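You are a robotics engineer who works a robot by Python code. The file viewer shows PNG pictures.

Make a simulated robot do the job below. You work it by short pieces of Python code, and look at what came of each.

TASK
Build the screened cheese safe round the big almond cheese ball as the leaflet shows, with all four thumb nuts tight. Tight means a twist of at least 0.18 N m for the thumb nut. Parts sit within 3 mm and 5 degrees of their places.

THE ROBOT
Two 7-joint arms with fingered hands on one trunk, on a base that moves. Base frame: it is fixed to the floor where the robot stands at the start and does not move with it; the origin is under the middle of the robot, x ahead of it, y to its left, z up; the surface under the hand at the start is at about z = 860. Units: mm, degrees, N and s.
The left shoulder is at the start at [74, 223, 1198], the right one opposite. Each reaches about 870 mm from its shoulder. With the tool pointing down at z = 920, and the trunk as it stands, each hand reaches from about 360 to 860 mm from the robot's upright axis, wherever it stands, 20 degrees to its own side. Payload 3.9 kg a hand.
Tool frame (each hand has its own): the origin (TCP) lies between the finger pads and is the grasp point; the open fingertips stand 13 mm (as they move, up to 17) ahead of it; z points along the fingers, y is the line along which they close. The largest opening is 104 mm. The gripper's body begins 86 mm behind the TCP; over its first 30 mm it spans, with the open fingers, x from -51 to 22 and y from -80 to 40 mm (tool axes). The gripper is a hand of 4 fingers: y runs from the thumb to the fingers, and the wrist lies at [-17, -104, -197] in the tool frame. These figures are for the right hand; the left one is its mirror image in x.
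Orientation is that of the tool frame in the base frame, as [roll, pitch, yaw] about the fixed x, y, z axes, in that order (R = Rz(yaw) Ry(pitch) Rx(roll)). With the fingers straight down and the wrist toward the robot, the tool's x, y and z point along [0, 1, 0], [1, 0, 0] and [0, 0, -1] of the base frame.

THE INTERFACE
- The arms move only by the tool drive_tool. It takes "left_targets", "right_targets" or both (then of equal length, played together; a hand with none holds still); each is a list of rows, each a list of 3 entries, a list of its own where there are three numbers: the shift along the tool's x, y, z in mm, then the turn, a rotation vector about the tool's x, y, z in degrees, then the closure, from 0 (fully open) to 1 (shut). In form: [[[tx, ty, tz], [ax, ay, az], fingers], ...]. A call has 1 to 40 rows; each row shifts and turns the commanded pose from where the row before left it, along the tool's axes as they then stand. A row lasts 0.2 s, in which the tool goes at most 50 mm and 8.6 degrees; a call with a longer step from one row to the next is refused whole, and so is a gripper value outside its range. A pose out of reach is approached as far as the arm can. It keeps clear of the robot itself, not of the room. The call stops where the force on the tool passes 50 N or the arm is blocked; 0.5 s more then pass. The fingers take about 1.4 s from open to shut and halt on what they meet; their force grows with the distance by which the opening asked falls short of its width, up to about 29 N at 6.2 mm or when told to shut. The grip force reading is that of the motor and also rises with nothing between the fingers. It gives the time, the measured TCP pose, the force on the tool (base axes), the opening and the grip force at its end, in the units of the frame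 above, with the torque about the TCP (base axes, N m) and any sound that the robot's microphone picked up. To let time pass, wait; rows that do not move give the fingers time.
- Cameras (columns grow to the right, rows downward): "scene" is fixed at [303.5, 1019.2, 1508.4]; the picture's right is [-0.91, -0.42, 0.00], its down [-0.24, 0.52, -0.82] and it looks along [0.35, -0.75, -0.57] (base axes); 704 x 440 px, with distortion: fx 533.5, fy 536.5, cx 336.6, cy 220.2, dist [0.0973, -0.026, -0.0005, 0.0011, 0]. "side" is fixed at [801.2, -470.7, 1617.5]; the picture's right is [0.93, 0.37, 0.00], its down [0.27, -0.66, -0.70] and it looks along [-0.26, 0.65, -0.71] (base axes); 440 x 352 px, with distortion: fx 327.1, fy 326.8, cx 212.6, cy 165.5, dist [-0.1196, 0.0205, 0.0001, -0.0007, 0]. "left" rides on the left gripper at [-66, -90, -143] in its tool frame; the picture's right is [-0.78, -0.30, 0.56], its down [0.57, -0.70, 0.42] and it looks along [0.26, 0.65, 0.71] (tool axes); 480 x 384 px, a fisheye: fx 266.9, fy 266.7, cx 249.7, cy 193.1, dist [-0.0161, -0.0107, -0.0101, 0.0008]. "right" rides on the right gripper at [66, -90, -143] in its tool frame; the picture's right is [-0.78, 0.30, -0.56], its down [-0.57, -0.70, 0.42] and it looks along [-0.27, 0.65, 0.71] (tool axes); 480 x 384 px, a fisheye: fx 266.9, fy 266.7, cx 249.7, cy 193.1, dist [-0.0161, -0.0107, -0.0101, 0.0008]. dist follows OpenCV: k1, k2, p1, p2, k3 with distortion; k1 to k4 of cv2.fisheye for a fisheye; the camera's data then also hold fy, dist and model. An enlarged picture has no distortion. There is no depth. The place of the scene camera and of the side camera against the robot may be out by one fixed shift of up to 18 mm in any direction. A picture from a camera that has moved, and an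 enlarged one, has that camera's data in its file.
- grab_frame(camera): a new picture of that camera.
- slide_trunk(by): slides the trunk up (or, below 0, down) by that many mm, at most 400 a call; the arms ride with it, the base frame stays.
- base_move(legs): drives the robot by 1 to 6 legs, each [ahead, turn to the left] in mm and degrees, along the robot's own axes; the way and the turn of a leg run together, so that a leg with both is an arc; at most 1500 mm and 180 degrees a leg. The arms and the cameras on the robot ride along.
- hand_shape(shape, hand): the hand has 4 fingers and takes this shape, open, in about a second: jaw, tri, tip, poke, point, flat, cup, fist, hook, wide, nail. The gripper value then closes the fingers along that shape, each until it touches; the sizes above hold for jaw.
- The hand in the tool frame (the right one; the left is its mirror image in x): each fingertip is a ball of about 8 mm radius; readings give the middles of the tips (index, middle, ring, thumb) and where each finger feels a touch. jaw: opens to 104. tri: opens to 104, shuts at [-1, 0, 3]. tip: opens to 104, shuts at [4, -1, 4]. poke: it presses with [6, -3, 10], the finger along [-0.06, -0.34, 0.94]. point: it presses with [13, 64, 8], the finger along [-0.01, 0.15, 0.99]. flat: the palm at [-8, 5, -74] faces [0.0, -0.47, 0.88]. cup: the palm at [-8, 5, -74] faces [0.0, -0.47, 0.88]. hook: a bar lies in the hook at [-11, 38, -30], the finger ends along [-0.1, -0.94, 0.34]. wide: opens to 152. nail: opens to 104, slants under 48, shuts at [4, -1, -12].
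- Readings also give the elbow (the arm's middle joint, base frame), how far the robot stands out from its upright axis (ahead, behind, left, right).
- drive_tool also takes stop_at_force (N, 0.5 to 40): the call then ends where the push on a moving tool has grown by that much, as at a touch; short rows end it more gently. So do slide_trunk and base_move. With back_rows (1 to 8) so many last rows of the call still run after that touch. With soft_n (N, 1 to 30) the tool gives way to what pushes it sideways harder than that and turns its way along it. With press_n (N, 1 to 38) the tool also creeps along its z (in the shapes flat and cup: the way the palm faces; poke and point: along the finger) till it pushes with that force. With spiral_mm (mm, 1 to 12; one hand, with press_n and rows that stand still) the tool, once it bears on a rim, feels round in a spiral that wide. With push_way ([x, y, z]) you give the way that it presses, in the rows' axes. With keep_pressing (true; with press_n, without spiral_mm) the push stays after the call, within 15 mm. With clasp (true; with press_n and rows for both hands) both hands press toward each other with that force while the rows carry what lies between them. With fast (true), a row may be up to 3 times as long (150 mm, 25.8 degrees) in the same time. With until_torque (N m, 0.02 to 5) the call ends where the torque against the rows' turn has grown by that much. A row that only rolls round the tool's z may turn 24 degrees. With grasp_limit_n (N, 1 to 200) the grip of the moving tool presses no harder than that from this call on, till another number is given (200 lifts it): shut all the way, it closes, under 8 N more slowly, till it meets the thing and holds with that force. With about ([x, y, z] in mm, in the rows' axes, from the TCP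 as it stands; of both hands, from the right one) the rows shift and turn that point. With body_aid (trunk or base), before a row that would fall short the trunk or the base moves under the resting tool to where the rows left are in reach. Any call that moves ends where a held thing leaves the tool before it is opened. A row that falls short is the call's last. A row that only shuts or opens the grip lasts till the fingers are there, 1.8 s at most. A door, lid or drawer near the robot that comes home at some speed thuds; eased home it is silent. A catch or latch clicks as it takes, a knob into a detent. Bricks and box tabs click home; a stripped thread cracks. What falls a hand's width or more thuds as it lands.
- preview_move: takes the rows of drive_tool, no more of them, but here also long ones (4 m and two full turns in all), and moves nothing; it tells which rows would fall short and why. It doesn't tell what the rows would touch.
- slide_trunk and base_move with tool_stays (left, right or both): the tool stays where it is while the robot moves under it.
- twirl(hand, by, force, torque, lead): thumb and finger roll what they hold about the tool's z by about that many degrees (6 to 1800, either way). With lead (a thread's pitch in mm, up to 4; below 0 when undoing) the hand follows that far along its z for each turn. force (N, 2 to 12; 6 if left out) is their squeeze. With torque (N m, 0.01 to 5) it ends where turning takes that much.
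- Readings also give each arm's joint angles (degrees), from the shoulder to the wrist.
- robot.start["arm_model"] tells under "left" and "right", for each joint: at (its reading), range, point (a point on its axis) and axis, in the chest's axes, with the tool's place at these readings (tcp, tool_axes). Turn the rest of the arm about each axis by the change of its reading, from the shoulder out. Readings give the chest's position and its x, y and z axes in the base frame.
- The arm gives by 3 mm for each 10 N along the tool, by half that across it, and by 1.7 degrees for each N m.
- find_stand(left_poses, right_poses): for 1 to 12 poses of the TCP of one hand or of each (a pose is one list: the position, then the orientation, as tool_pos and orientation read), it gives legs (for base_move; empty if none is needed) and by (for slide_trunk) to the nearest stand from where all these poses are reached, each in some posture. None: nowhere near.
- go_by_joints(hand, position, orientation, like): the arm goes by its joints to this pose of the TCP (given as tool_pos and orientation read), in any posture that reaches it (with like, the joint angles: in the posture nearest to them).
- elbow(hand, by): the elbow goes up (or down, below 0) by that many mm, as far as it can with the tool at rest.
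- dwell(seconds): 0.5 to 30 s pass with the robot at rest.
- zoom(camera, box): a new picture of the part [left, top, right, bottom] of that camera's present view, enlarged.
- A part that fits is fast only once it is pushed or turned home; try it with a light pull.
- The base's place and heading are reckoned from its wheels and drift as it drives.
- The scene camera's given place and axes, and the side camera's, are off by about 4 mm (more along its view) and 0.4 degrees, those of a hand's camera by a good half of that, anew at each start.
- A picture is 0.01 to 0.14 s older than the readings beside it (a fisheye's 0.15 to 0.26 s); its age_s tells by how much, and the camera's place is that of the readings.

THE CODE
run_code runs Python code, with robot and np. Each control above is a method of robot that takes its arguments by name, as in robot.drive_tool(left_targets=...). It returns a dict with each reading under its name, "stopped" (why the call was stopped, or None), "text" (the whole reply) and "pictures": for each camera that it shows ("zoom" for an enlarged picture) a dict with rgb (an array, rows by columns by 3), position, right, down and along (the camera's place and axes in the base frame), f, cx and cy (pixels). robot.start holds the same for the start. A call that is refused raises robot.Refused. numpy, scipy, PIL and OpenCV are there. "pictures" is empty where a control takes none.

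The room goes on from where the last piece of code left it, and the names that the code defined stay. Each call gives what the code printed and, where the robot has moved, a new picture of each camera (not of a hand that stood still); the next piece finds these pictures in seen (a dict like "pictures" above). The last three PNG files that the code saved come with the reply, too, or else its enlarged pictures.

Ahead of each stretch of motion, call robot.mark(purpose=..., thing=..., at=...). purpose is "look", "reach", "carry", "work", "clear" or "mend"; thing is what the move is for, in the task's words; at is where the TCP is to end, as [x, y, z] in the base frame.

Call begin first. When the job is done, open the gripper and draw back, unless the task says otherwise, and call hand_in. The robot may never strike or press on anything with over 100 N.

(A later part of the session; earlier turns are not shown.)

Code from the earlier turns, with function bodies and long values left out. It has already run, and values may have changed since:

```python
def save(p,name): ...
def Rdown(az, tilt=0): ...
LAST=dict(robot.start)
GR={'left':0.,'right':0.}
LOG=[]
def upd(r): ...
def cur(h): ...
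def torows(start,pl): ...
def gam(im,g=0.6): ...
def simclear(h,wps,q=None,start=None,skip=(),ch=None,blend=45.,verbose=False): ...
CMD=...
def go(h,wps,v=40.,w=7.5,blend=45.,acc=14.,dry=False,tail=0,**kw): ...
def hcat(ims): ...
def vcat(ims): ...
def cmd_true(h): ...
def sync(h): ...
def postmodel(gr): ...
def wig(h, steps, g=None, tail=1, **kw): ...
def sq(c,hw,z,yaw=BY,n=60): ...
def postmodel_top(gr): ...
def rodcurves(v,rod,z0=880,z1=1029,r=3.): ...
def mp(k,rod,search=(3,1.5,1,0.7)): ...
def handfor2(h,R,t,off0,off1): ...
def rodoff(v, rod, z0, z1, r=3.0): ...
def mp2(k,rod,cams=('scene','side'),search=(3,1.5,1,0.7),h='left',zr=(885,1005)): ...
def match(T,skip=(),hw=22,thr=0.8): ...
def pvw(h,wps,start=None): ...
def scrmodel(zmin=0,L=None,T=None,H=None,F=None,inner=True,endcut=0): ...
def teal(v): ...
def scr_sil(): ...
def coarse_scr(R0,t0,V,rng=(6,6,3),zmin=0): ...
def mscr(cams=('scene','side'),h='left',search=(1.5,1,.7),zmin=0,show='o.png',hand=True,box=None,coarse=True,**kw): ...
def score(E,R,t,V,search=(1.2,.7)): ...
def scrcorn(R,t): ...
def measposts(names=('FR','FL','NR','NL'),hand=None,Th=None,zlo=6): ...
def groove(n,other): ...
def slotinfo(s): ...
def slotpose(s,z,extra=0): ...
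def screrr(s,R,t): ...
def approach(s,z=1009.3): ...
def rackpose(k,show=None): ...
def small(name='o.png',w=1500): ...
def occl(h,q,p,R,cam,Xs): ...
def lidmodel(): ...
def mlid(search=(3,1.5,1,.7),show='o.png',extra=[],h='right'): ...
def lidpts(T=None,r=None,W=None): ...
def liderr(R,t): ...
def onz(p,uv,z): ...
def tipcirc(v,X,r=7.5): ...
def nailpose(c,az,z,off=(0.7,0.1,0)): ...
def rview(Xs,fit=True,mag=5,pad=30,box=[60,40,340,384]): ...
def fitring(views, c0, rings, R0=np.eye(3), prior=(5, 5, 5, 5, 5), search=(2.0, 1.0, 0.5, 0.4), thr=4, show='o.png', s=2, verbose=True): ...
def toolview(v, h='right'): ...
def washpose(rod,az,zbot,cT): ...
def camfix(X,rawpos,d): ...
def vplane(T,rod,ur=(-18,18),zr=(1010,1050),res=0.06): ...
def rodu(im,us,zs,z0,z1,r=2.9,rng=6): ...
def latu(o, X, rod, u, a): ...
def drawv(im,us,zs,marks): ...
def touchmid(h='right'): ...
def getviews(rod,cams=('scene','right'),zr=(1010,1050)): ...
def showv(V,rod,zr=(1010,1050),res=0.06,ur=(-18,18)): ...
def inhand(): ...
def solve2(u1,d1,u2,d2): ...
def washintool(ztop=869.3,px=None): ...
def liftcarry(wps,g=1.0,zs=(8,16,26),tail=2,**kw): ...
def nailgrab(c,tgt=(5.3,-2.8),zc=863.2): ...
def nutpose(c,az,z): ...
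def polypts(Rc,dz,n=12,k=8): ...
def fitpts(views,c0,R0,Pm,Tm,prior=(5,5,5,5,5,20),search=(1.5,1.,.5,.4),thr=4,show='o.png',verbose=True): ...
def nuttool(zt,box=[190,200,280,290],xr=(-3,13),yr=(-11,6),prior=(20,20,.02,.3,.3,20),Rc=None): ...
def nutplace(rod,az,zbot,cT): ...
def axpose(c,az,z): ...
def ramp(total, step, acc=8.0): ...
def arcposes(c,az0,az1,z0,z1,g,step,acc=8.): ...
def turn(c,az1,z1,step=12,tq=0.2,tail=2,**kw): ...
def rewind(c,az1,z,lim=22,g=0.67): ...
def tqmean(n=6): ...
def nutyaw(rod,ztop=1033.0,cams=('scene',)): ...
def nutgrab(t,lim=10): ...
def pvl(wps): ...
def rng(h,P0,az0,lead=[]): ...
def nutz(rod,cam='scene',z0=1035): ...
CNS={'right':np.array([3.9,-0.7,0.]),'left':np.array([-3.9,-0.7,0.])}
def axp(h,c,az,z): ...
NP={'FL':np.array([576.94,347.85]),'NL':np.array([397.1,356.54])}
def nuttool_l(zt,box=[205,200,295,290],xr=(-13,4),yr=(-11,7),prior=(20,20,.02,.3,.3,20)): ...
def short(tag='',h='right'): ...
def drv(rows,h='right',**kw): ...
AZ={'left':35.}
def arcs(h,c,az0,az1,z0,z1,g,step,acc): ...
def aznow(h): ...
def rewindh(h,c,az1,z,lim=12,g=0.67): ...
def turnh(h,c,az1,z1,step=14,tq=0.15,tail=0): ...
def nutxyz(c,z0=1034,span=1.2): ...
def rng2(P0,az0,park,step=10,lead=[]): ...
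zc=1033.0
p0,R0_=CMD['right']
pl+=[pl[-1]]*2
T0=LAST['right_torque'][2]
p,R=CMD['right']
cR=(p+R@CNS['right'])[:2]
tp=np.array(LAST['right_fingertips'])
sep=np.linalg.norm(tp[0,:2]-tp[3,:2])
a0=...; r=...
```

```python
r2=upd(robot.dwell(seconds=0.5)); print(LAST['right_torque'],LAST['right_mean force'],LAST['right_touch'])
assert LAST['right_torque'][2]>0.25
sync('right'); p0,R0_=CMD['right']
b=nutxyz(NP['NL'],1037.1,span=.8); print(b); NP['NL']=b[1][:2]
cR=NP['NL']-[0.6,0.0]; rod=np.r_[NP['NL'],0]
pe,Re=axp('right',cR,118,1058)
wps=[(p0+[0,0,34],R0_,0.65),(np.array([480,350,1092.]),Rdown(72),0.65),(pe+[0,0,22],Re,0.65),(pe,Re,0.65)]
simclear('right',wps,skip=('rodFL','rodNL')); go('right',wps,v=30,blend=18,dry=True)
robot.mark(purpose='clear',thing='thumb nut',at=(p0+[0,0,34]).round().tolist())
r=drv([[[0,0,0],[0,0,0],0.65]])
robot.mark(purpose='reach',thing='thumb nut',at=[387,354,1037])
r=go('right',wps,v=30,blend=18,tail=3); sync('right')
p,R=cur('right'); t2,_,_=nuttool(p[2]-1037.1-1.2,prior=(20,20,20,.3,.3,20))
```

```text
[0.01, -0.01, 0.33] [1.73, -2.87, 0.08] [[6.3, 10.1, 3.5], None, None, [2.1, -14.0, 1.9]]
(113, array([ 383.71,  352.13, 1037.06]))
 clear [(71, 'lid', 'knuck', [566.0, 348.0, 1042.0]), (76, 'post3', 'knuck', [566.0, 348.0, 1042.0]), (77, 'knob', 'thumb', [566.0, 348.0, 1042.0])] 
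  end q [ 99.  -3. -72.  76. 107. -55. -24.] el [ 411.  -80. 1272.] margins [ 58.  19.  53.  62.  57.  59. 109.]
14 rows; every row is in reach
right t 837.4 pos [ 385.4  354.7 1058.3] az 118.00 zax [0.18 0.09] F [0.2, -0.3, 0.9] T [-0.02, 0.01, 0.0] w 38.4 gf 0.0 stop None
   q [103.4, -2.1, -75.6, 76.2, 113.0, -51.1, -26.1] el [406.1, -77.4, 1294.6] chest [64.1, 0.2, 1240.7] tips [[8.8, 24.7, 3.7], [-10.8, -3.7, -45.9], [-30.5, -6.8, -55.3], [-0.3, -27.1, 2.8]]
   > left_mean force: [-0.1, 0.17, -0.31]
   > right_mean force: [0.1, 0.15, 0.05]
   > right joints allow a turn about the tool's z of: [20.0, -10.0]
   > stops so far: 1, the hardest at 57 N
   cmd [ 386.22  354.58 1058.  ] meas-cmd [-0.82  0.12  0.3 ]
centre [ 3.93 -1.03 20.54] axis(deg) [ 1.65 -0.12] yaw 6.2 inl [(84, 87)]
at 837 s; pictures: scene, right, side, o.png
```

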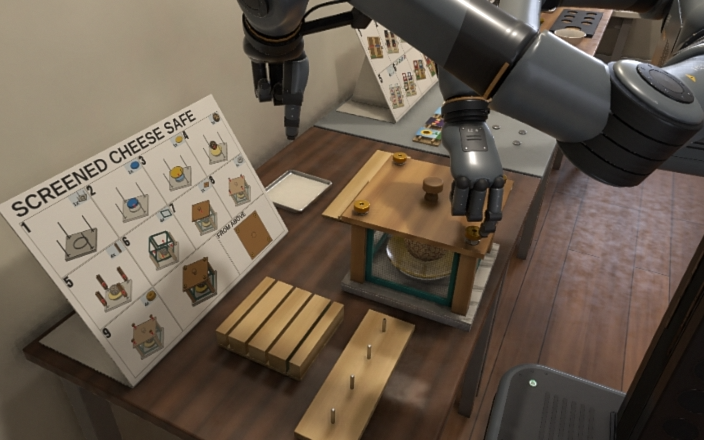

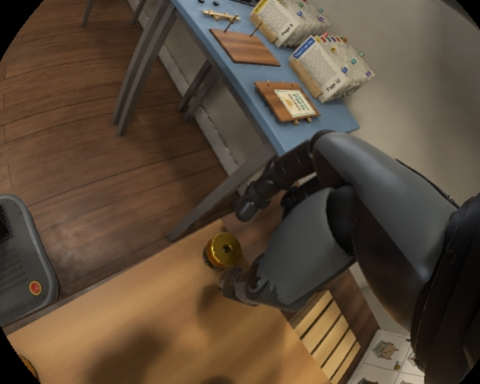

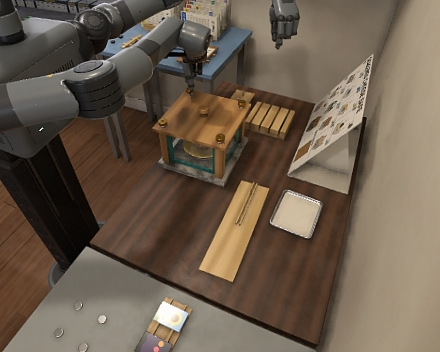

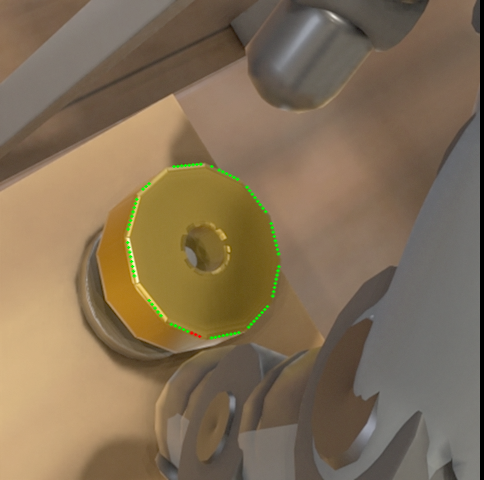

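```python
def softsync(h,k=0.6):
    p,R,s=cmd_true(h); p0,R0_=CMD[h]; CMD[h]=(p0+k*(p-p0),R); return (p-p0).round(1)
def rewindh(h,c,az1,z,lim=12,g=0.67):
    dd=softsync(h); p0,R0_=CMD[h]; pl=[(p0,R0_,g)]+arcs(h,c,aznow(h),az1,p0[2],z,g,22,8); pl+=[pl[-1]]+[(pl[-1][0],pl[-1][1],1.0)]*(2 if lim>15 else 1)
    r=drv(torows(CMD[h],pl),h,grasp_limit_n=lim); AZ[h]=az1; short('rew %s'%dd,h); return r
p,R=CMD['right']; d=R@np.array([-0.2,1.0,0]); d[2]=-20.8
r=wig('right',[(d*[.7,.7,.27],[0,0,0]),(d*[.3,.3,.3],[0,0,0]),(d*[0,0,.27],[0,0,0]),(d*[0,0,.16],[0,0,0])],tail=0,stop_at_force=3)
assert not r['stopped']
robot.mark(purpose='work',thing='thumb nut',at=[386,350,1033])
p,R=CMD['right']; cR=(p+R@CNS['right'])[:2]; zc=p[2]; AZ['right']=118.; print(cR,zc)
r=drv([[[0,0,0],[0,0,0],1.0]]*2,grasp_limit_n=12); short('grab')
zc-=0.21; r=turnh('right',cR,42,zc,step=14,tq=0.16)
for i in range(2):
    r=rewindh('right',cR,120,zc)
    if r['stopped']: break
    zc-=0.22; r=turnh('right',cR,40,zc,step=14,tq=0.16)
    print('   nut top',nutz(rod,z0=zc-0.5))
    if r['stopped']: break
V=getviews(rod,('scene','right','side'),zr=(1010,1060)); o_=showv(V,rod,zr=(1005,1060),res=.07,ur=(-20,20))
```

```text
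right t 838.7 pos [ 386.7  355.  1037.9] az 118.00 zax [0.18 0.09] F [-0.5, 0.2, 0.6] T [-0.02, -0.01, -0.01] w 38.4 gf 0.1 stop None
   q [105.1, -2.9, -79.7, 75.1, 116.9, -47.3, -28.3] el [403.4, -75.8, 1298.7] chest [64.0, 0.0, 1241.5] tips [[8.8, 24.7, 3.7], [-10.8, -3.7, -45.9], [-30.5, -6.8, -55.3], [-0.3, -27.1, 2.8]]
   > right joints allow a turn about the tool's z of: [20.0, -10.0]
   > stops so far: 1, the hardest at 57 N
   cmd [ 385.7   355.23 1038.03] meas-cmd [ 1.   -0.23 -0.13]
[382.59 352.78] 1038.0250415359192
grab t 840.2 pos [ 386.7  354.7 1037.9] d [ 1.  -0.5 -0.1] az 117.9 F [0.3, -1.2, 1.0] Tz -0.04 gf 11.8 tm [ 3.6 -1.   3.7] ch 1241.5 | stop None []
turn t 842.6 pos [ 385.6  349.8 1037.5] d [-0.1 -0.6 -0.3] az 42.1 F [-0.4, -1.5, -0.6] Tz 0.01 gf 11.8 tm [ 3.6 -1.7  2.9] ch 1244.9 | stop None []
rew [ 0.3 -0.3  0.2] t 847.0 pos [ 385.5  354.7 1038.1] d [-0.1 -0.6  0.3] az 120.1 F [-0.5, -1.0, -0.1] Tz 0.01 gf 8.4 tm [ 3.5 -0.2  2.4] ch 1241.7 | stop None []
turn t 849.2 pos [ 385.7  348.9 1039.1] d [ 0.1 -1.3  1.5] az 40.2 F [-2.3, -2.5, -0.1] Tz 0.05 gf 12.0 tm [ 3.2 -1.1  3.2] ch 1243.7 | stop None []
   nut top (63, np.float64(1036.75))
rew [0.2 0.3 0.6] t 853.5 pos [ 385.   355.1 1037.5] d [-0.6 -0.2 -0.1] az 120.1 F [-0.2, -0.8, -1.1] Tz -0.04 gf 5.3 tm [ 4.2 -1.8  3.4] ch 1243.7 | stop None []
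turn t 855.9 pos [ 386.5  350.2 1038.1] d [ 0.9 -0.   0.7] az 40.2 F [-0.2, -2.3, 0.7] Tz 0.03 gf 12.0 tm [ 4.1 -2.   2.2] ch 1239.9 | stop None []
   nut top (60, np.float64(1036.47))
scene u [-0.99 -0.12]
right u [ 0.09 -1.  ]
side u [0.89 0.45]
at 856 s; pictures: scene, right, side, o.png
```

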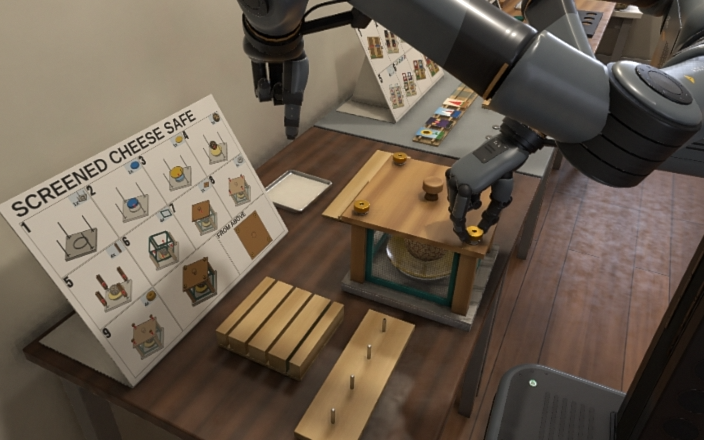

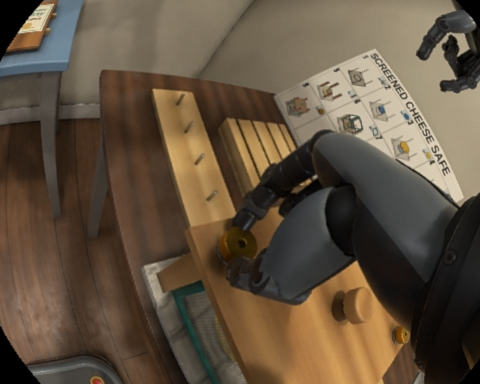

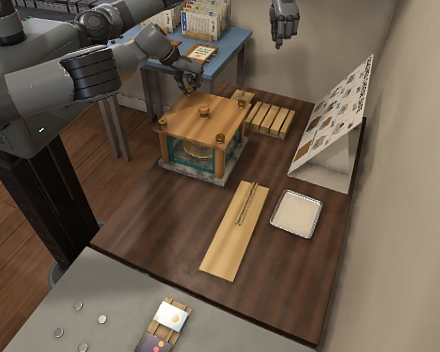

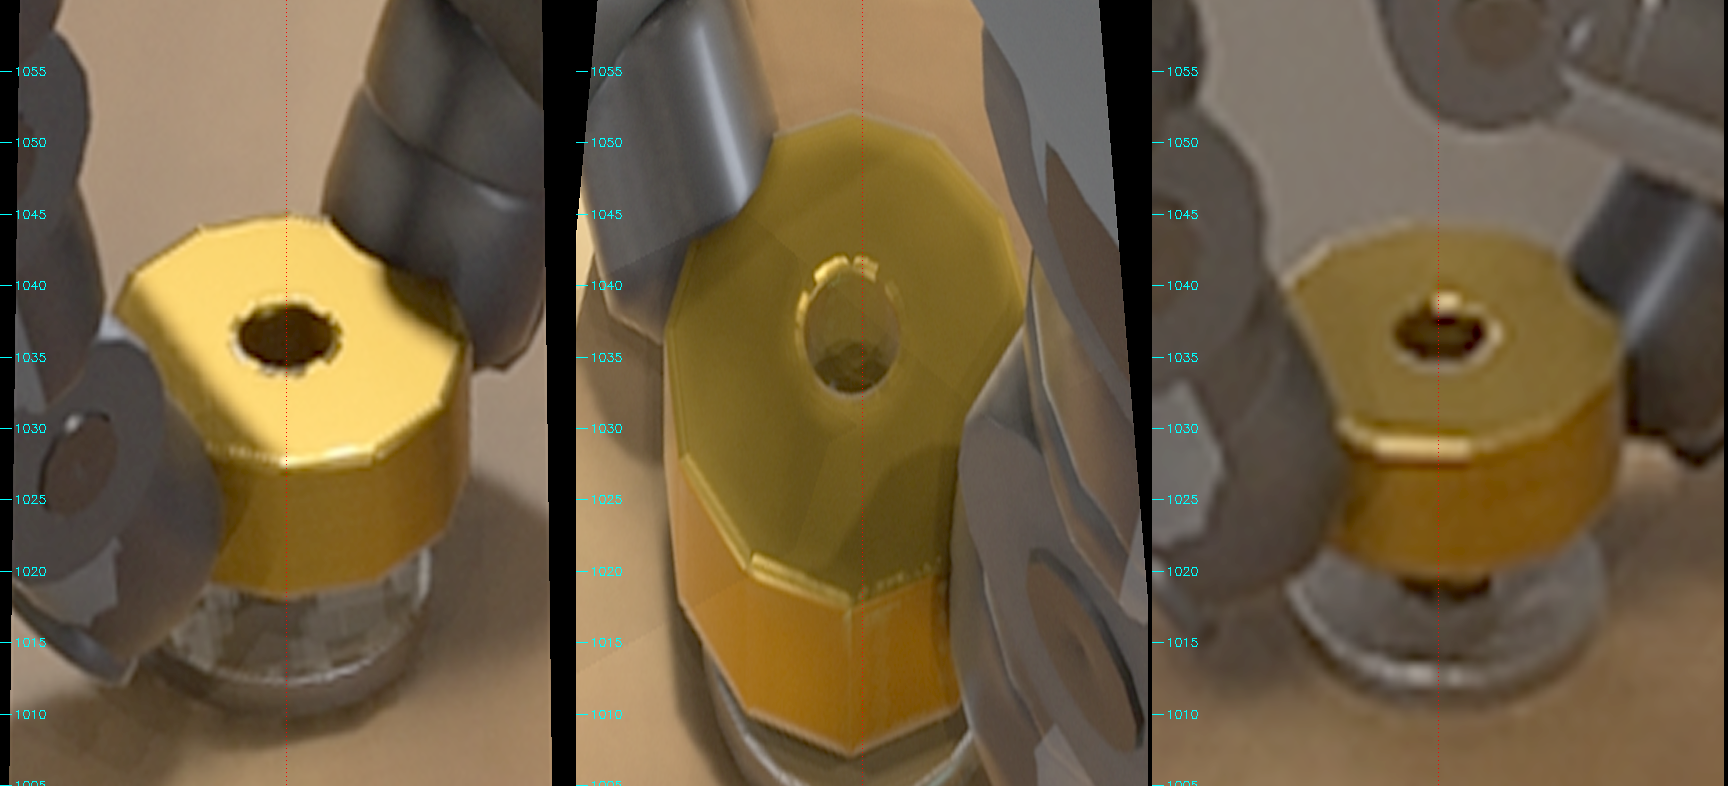

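```python
cR=cR+[-0.3,-0.6]; ztop=1036.45
def okgrip(h='right'):
    tp=np.array(LAST[h+'_fingertips']); sep=np.linalg.norm(tp[0,:2]-tp[3,:2]); return sep>26 and np.linalg.norm(LAST[h+'_force'])<6.5
def rundown(n,zmin=1033.25):
    global ztop
    for i in range(n):
        zc=max(ztop+0.3,1033.0)
        r=rewindh('right',cR,124,zc)
        if r['stopped'] or not okgrip(): return
        r=turnh('right',cR,37,zc-0.24,step=15,tq=0.15)
        m=nutz(rod,z0=ztop-0.2); ztop=float(m[1]) if abs(m[1]-(ztop-0.24))<0.4 else ztop-0.24
        print('   nut top',m)
        if r['stopped'] or not okgrip() or ztop<zmin: return
rundown(7)
```

```text
rew [-0.  -0.2  0.7] t 860.7 pos [ 384.7  354.8 1035.9] d [-0.4 -0.1 -0.8] az 124.0 F [-0.4, -2.0, 0.7] Tz 0.01 gf 7.5 tm [ 4.2 -0.9  3.3] ch 1241.2 | stop None []
turn t 863.1 pos [ 385.3  351.  1036.7] d [0.1 1.5 0.2] az 37.0 F [-0.6, -5.7, -0.5] Tz 0.04 gf 11.9 tm [ 3.8 -1.7  2.8] ch 1240.7 | stop None []
   nut top (65, np.float64(1036.16))
rew [0.7 0.7 0.6] t 868.9 pos [ 385.1  355.  1035.8] d [-0.   0.1 -0.7] az 124.2 F [-2.7, 0.1, 0.1] Tz 0.0 gf 5.2 tm [ 4.4 -1.4  3.4] ch 1244.0 | stop None []
turn t 871.3 pos [ 385.5  349.5 1036.1] d [ 0.3  0.  -0.1] az 37.0 F [-0.7, -0.6, 0.1] Tz 0.02 gf 12.1 tm [ 3.6 -2.   3.4] ch 1244.8 | stop None []
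   nut top (62, np.float64(1036.05))
rew [ 0.4 -0.1 -0.4] t 875.6 pos [ 385.3  355.6 1036.7] d [0.2 0.7 0.4] az 124.1 F [0.3, 0.1, 0.2] Tz 0.0 gf 5.4 tm [ 4.4 -0.1  3.5] ch 1240.9 | stop None []
turn t 877.9 pos [ 385.3  348.7 1037. ] d [ 0.1 -0.8  0.9] az 37.1 F [-1.6, -1.5, 0.9] Tz 0.06 gf 12.2 tm [ 2.9 -0.5  3.2] ch 1243.4 | stop None []
   nut top (67, np.float64(1035.77))
rew [ 0.4 -0.5  1.2] t 882.5 pos [ 386.3  356.6 1035.4] d [ 1.2  1.7 -0.7] az 124.2 F [1.6, 0.8, 0.7] Tz 0.02 gf 5.5 tm [ 5.4 -1.1  3.4] ch 1243.2 | stop None []
turn t 884.9 pos [ 386.   347.8 1034.9] d [ 0.8 -1.7 -0.9] az 37.2 F [1.4, -2.8, -0.8] Tz 0.02 gf 12.2 tm [ 5.6 -1.2  2.1] ch 1242.7 | stop None []
   nut top (59, np.float64(1035.45))
rew [0.3 0.1 0.2] t 889.0 pos [ 385.   355.6 1035.9] d [-0.1  0.7  0.2] az 124.0 F [0.0, -0.5, 0.5] Tz -0.04 gf 12.7 tm [ 4.  -0.9  2.8] ch 1242.6 | stop None []
turn t 891.4 pos [ 385.4  348.8 1035.3] d [ 0.2 -0.7 -0.2] az 37.1 F [-0.7, -1.5, -0.4] Tz -0.01 gf 12.5 tm [ 3.6 -0.5  4.1] ch 1239.7 | stop None []
   nut top (62, np.float64(1035.24))
rew [ 0.6 -0.2  0.6] t 895.6 pos [ 384.9  354.1 1035.4] d [-0.2 -0.8 -0.1] az 124.0 F [0.7, -1.6, -0.2] Tz -0.02 gf 11.7 tm [ 4.  -0.5  3.4] ch 1243.3 | stop None []
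turn t 898.0 pos [ 385.   348.  1035.4] d [-0.2 -1.5  0.1] az 37.0 F [-1.4, -2.1, 0.3] Tz 0.04 gf 11.7 tm [ 4.1 -0.5  3.6] ch 1241.5 | stop None []
   nut top (59, np.float64(1035.01))
rew [ 0.2 -0.3 -0.4] t 902.2 pos [ 385.   353.6 1036. ] d [-0.1 -1.3  0.7] az 124.1 F [0.2, -0.2, 0.1] Tz 0.02 gf 9.3 tm [ 3.4 -1.   3.2] ch 1241.0 | stop None []
turn t 904.6 pos [ 384.5  349.4 1034.8] d [-0.7 -0.1 -0.3] az 37.0 F [-3.3, 0.3, 0.4] Tz 0.05 gf 12.1 tm [ 3.6 -0.9  3.2] ch 1241.3 | stop None []
   nut top (63, np.float64(1034.95))
at 905 s; pictures: scene, right, side, 3901_zoom.png, 3913_zoom.png, 3925_zoom.png
```

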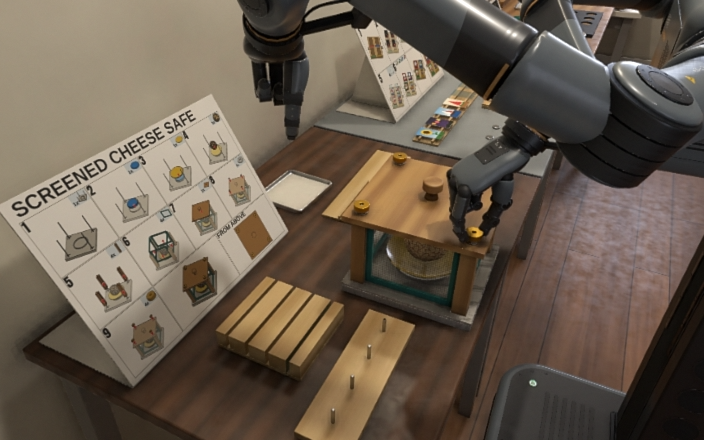

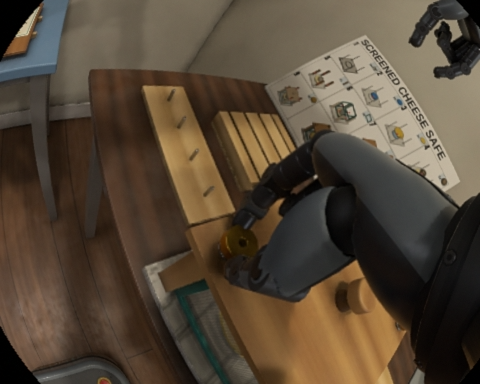

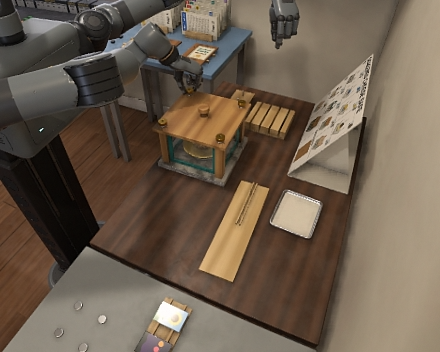

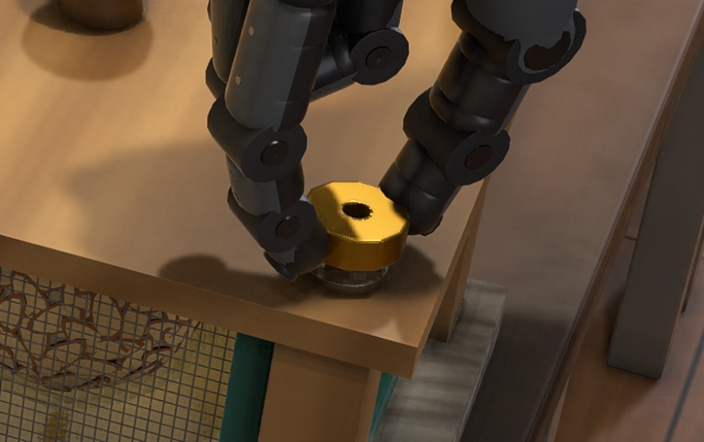

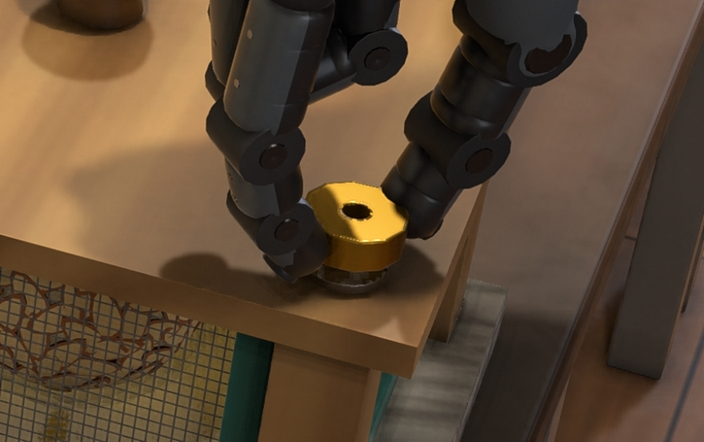

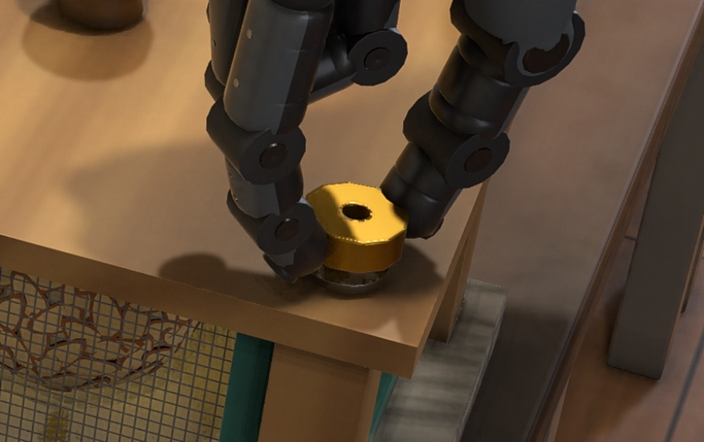

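```python
cR=cR+[-0.3,-0.3]; ztop=1034.85
def rundown(n,zmin=1032.95):
    global ztop
    for i in range(n):
        zc=max(ztop+0.3,1033.3)
        r=rewindh('right',cR,124,zc,lim=12 if ztop>1033.4 else 15)
        if r['stopped'] or not okgrip(): return
        r=turnh('right',cR,37,zc-0.24,step=15 if ztop>1033.4 else 9,tq=0.14)
        m=nutz(rod,z0=ztop-0.2); ztop=0.5*(float(m[1])+ztop-0.23) if abs(m[1]-(ztop-0.24))<0.4 else ztop-0.23
        print('   nut top',m)
        if r['stopped'] or not okgrip() or ztop<zmin or (ztop<1033.4 and LAST['right_torque'][2]>0.1): return
rundown(10)
V=getviews(rod,('scene','right','side'),zr=(1010,1060)); o_=showv(V,rod,zr=(1005,1060),res=.07,ur=(-20,20))
```

```text
rew [ 0.7 -0.6 -0.3] t 909.0 pos [ 384.4  354.6 1035.5] d [-0.4 -0.   0.4] az 124.0 F [-0.9, -1.3, 0.0] Tz -0.03 gf 8.0 tm [ 3.7 -0.2  3.6] ch 1237.9 | stop None []
turn t 911.4 pos [ 384.8  349.6 1035.5] d [-0.1  0.4  0.6] az 37.2 F [-1.0, -1.6, 0.8] Tz 0.05 gf 5.6 tm [ 3.4 -0.1  2.6] ch 1243.4 | stop None []
   nut top (63, np.float64(1034.63))
rew [ 0.4 -0.2  0.9] t 915.6 pos [ 383.9  354.3 1035.2] d [-0.9 -0.3  0.3] az 124.1 F [-1.3, -0.2, 0.5] Tz 0.03 gf 5.9 tm [ 4.  -1.4  3.2] ch 1242.7 | stop None []
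turn t 918.1 pos [ 385.3  349.4 1036.5] d [0.4 0.2 1.8] az 37.1 F [-1.5, 1.9, -1.2] Tz 0.04 gf 11.9 tm [ 4.6 -1.   3.3] ch 1240.1 | stop None []
   nut top (62, np.float64(1034.44))
rew [ 0.2 -0.2  0.3] t 922.9 pos [ 385.1  355.3 1035.2] d [0.3 0.7 0.5] az 123.9 F [-2.0, -0.7, 0.1] Tz 0.06 gf 8.7 tm [ 4.7 -1.8  3.8] ch 1241.3 | stop None []
turn t 925.8 pos [ 385.7  350.9 1034.8] d [0.8 1.7 0.3] az 37.3 F [-0.3, 0.7, -0.2] Tz 0.01 gf 5.9 tm [ 4.5 -2.   3.6] ch 1243.2 | stop None []
   nut top (60, np.float64(1034.18))
rew [0.2 0.7 0.5] t 929.8 pos [ 383.5  354.5 1034.3] d [-1.3 -0.1 -0.2] az 123.8 F [-1.7, 1.4, -0.2] Tz -0.01 gf 8.2 tm [ 4.  -1.2  3.2] ch 1240.4 | stop None []
turn t 932.2 pos [ 385.4  349.4 1032.8] d [ 0.5  0.2 -1.4] az 37.0 F [-0.2, 2.6, 0.2] Tz -0.01 gf 5.4 tm [ 3.8 -2.   2.9] ch 1240.5 | stop None []
   nut top (59, np.float64(1033.98))
rew [ 0.1 -0.1  0.8] t 937.2 pos [ 384.4  353.8 1033.8] d [-0.4 -0.8 -0.5] az 124.2 F [-1.8, -1.8, 0.1] Tz 0.01 gf 10.7 tm [ 3.8 -0.5  3.6] ch 1243.7 | stop None []
turn t 939.6 pos [ 385.3  348.9 1034. ] d [ 0.4 -0.3 -0. ] az 36.8 F [-2.0, 0.7, 0.1] Tz 0.03 gf 12.3 tm [ 4.4 -1.2  3.6] ch 1241.4 | stop None []
   nut top (52, np.float64(1033.59))
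rew [ 0.2 -0.4 -0.4] t 943.7 pos [ 385.1  355.3 1033.6] d [ 0.3  0.7 -0.4] az 124.1 F [0.3, -0.9, 0.0] Tz 0.05 gf 7.1 tm [ 4.4 -0.8  3.3] ch 1240.5 | stop None []
turn t 946.1 pos [ 386.2  349.  1034.3] d [ 1.3 -0.2  0.6] az 37.0 F [-1.4, -1.6, -0.1] Tz 0.06 gf 11.6 tm [ 3.4 -0.8  3.6] ch 1240.9 | stop None []
   nut top (52, np.float64(1033.29))
rew [ 0.5 -0.4  0.1] t 950.4 pos [ 384.7  355.1 1033.4] d [-0.1  0.5 -0.3] az 124.2 F [-0.4, -1.5, -0.5] Tz 0.06 gf 7.0 tm [ 4.1 -0.4  3.7] ch 1240.1 | stop None []
turn t 953.5 pos [ 385.2  348.5 1034.1] d [ 0.3 -0.7  0.7] az 36.9 F [-1.0, -0.6, 0.3] Tz -0.01 gf 14.8 tm [ 3.3 -0.7  3.4] ch 1239.5 | stop None []
   nut top (58, np.float64(1033.02))
rew [0.8 0.4 0.6] t 957.3 pos [ 385.3  355.2 1033.3] d [ 0.5  0.6 -0.1] az 124.0 F [-0.7, -1.5, 0.1] Tz 0.05 gf 11.0 tm [ 3.7 -1.   3.2] ch 1242.0 | stop None []
turn t 960.3 pos [ 384.3  349.1 1033.6] d [-0.6 -0.1  0.5] az 37.1 F [-2.4, 0.0, 0.1] Tz 0.09 gf 14.9 tm [ 3.4 -0.5  2.6] ch 1239.8 | stop None []
   nut top (54, np.float64(1032.85))
scene u [-0.99 -0.12]
right u [ 0.04 -1.  ]
side u [0.89 0.45]
at 960 s; pictures: scene, side, o.png
```

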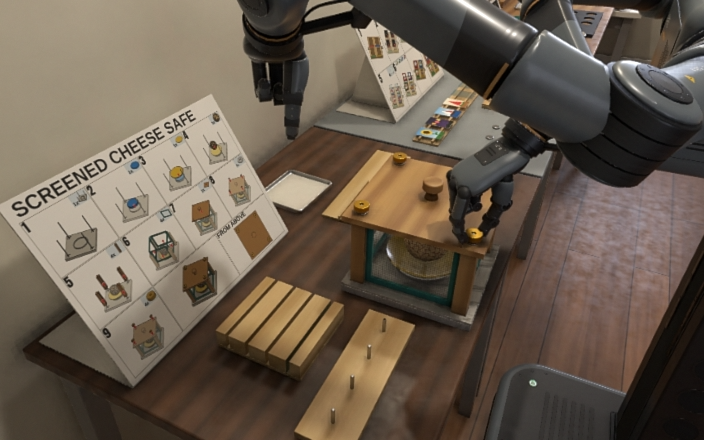

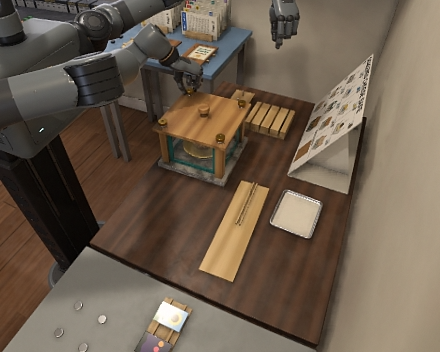

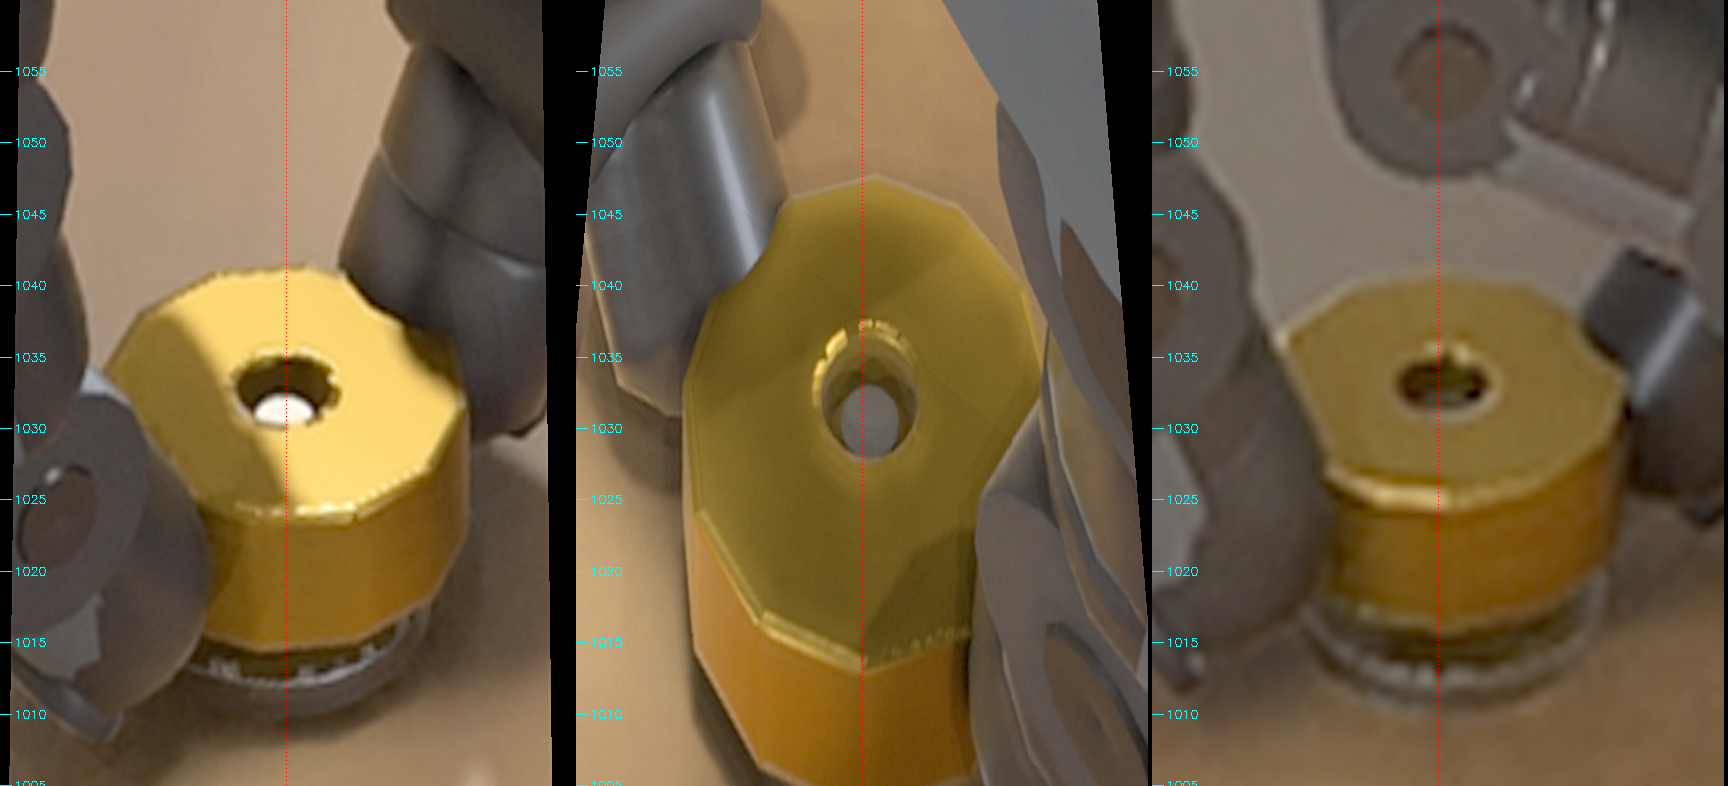

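```python
softsync('right'); p0,R0_=CMD['right']; zc=1032.7
pl=[(p0,R0_,0.67)]+arcs('right',cR,aznow('right'),112,p0[2],zc,0.67,22,8); pl+=[pl[-1]]*2
r=drv(torows(CMD['right'],pl)); AZ['right']=112.; short('open'); print(LAST['right_mean force'])
t2,_,_=nuttool(-1,prior=(20,20,5,.3,.3,20))
```

```text
open t 963.1 pos [ 385.7  354.4 1032.1] d [ 0.4  0.4 -0.6] az 112.2 F [-0.6, -0.6, -0.1] Tz 0.01 gf 0.1 tm None ch 1237.9 | stop None []
[-0.3, 0.07, 0.25]
centre [ 4.22 -0.59 -2.89] axis(deg) [3.65 0.07] yaw 21.6 inl [(89, 91)]
at 963 s; pictures: scene, right, side, o.png
```

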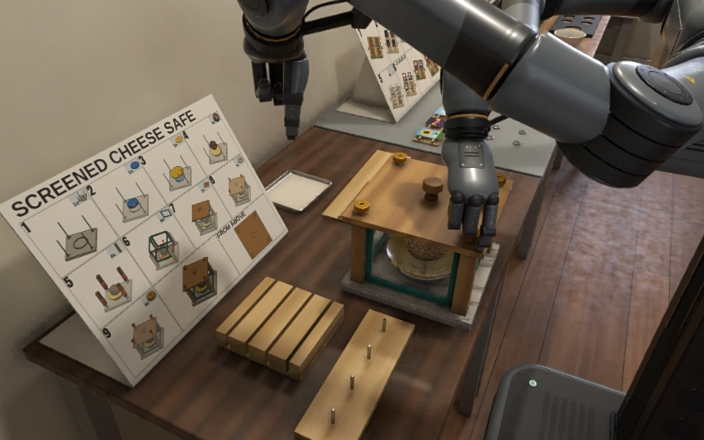

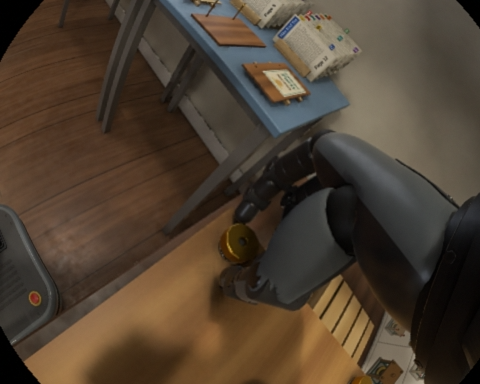

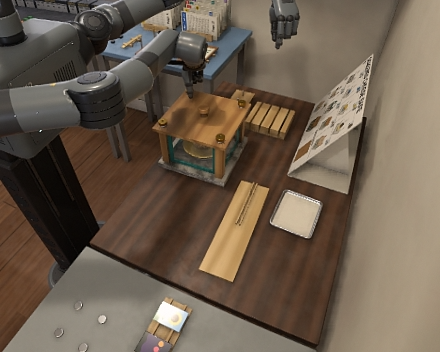

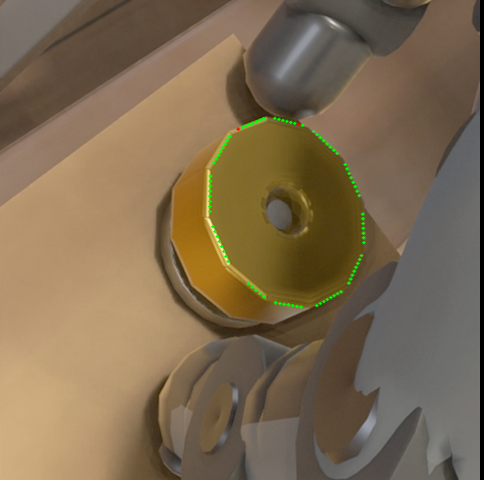

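```python
r=drv([[[0.3,0.7,-0.4],[0,0,0],GR['right']]]+[[[0,0,0],[0,0,0],1.0]]*3,grasp_limit_n=200); short('grab'); print(LAST['right_fingertips'],LAST['right_mean force']); T0=LAST['right_torque'][2]
p,R=CMD['right']; cR=(p+R@CNS['right'])[:2]
if okgrip() and not r['stopped']:
    a0=aznow('right'); rows=torows(CMD['right'],arcs('right',cR,a0,42,p[2],p[2]-0.1,1.0,3,3))
    r=drv(rows,until_torque=0.22-T0,stop_at_force=8); AZ['right']=75.; AZ['right']=aznow('right'); short('turn'); print(LAST['right_fingertips'],LAST['right_torque'])
    r2=upd(robot.dwell(seconds=0.5)); print(LAST['right_torque'],LAST['right_mean force'],LAST['right_touch'])
t2,_,_=nuttool(-1,prior=(20,20,5,.3,.3,20))
```

```text
grab t 965.2 pos [ 384.   354.6 1032.5] d [-0.8  0.1 -0.6] az 112.3 F [-2.9, -1.2, 0.8] Tz -0.01 gf 28.9 tm [ 1.8 -1.   2.8] ch 1243.9 | stop None []
[[7.9, 14.1, 2.8], [-11.1, -2.4, -55.2], [-29.6, -6.1, -62.0], [-4.7, -17.1, 2.0]] [-2.11, -1.56, -0.07]
turn t 972.2 pos [ 386.2  349.8 1032.3] d [ 1.4 -0.2 -1.1] az 51.4 F [2.0, -1.9, 0.5] Tz 0.2 gf 28.8 tm [ 3.4 -1.5  2.6] ch 1242.8 | stop stopped in row 22 (right hand): the torque grew by the amount asked; the commanded pose is now the measured one []
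[[7.7, 15.5, 3.7], [-11.5, -2.9, -56.9], [-29.9, -3.5, -63.7], [-0.7, -17.1, 2.6]] [0.03, -0.01, 0.2]
[0.05, -0.03, 0.24] [1.15, -0.86, 0.95] [[6.9, 10.6, 2.7], None, None, [0.4, -13.4, 2.5]]
centre [ 4.39  1.78 -0.45] axis(deg) [-2.01 -2.09] yaw 34.8 inl [(55, 72)]
at 973 s; pictures: scene, right, side, o.png
```

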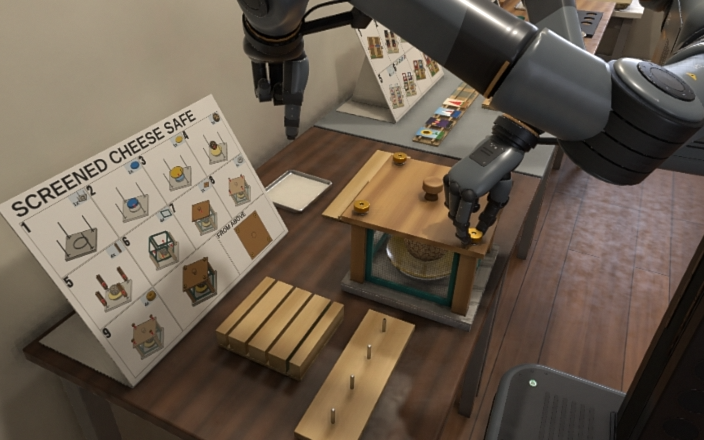

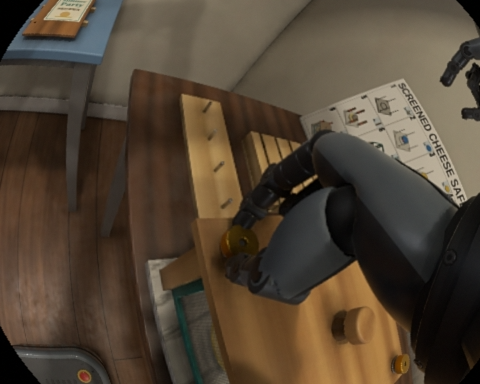

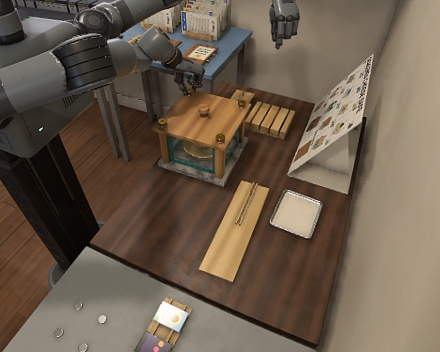

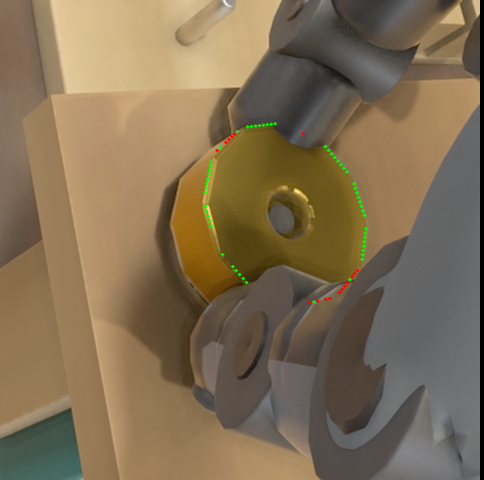

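```python
p,R=CMD['right']; cR=(p+R@CNS['right'])[:2]; a0=aznow('right')
rows=torows(CMD['right'],arcs('right',cR,a0,39,p[2],p[2],1.0,3,3))
r=drv(rows,until_torque=0.1,stop_at_force=8); AZ['right']=45.; short('turn'); print(LAST['right_fingertips'],LAST['right_torque'])
r2=upd(robot.dwell(seconds=0.5)); print(LAST['right_torque'],LAST['right_mean force'],LAST['right_touch'])
```

```text
turn t 974.3 pos [ 386.4  348.7 1032.2] d [ 2.5 -0.7 -1.2] az 41.9 F [0.7, -1.9, 0.3] Tz 0.29 gf 29.7 tm [ 4.4 -1.   2.8] ch 1240.4 | stop stopped in row 4 (right hand): the torque grew by the amount asked; the commanded pose is now the measured one []
[[7.7, 15.5, 3.7], [-11.5, -2.9, -56.9], [-29.9, -3.5, -63.7], [0.1, -18.0, 2.3]] [0.07, 0.01, 0.29]
[0.06, -0.01, 0.29] [0.52, -1.03, 0.28] [[7.4, 10.5, 2.8], None, None, [2.2, -12.3, 1.9]]
at 975 s; pictures: scene, right, side
```

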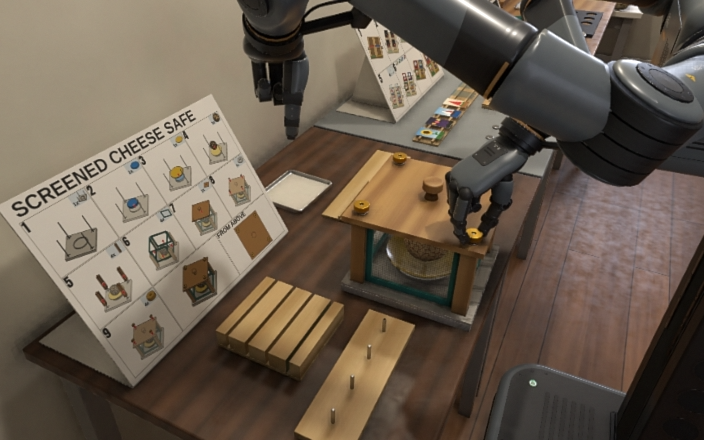

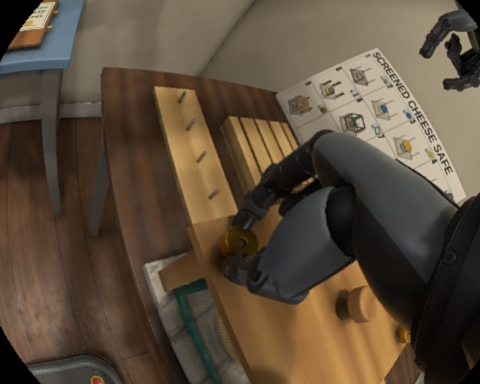

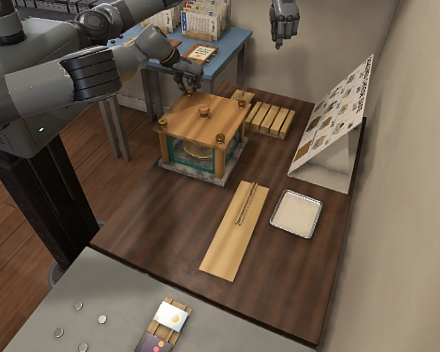

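```python
p0,R0_=CMD['right']
wps=[(p0+[0,0,62],R0_,0.6),(np.array([470,150,1110.]),Rdown(41),0.4),(np.array([545,-60,1090.]),Rdown(42),0.2)]
go('right',wps,v=36,blend=25,dry=True)
robot.mark(purpose='clear',thing='thumb nut',at=[545,-60,1090])
r=drv([[[0,0,0],[0,0,0],0.6]])
r=go('right',wps,v=36,blend=25,tail=2)
for k,z0 in(('FL',1033.1),('FR',1033),('NL',1032.8),('NR',1032.8)):
    b=nutxyz(NP[k],z0,span=1.0); print(k,b,b[1][:2]-NP[k]); NP[k]=b[1][:2]
ims=[]
for k in('FL','FR','NL','NR'):
    V=getviews(np.r_[NP[k],0],('scene','side'),zr=(1005,1050))
    for v in V.values():
        im,us,zs,u,a=vplane(v,np.r_[NP[k],0],ur=(-20,20),zr=(1003,1046),res=.1); ims.append(gam(im,.6))
save(vcat([hcat(ims[:4]),hcat(ims[4:])]),'o.png')
```

```text
17 rows; every row is in reach
right t 980.8 pos [ 545.3  -59.5 1088.6] az 42.10 zax [-0.34  0.23] F [0.4, 0.3, 0.3] T [0.01, -0.02, 0.03] w 81.1 gf 0.0 stop None
   q [97.6, 80.2, -93.8, 138.5, 71.6, -43.7, 47.6] el [311.4, -444.5, 1356.3] chest [64.5, 0.7, 1242.0] tips [[10.9, 48.9, 4.1], [-11.1, -4.1, -46.2], [-28.9, -7.3, -54.0], [-0.2, -50.9, 3.3]]
   > left_mean force: [0.07, 0.03, -0.01]
   > right_mean force: [0.04, -0.23, -0.07]
   > right joints allow a turn about the tool's z of: [160.0, -210.0]
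   > stops so far: 1, the hardest at 57 N
   cmd [ 545.  -60. 1090.] meas-cmd [ 0.3  0.5 -1.4]
FL (98, array([ 563.85,  350.  , 1033.34])) [ 0.19 -0.17]
FR (123, array([ 561.66,  170.07, 1033.1 ])) [0.19 0.06]
NL (95, array([ 383.85,  352.44, 1033.15])) [0.14 0.31]
NR (102, array([ 381.49,  172.46, 1032.85])) [-0.09  0.25]
at 981 s; pictures: scene, right, side, o.png
```

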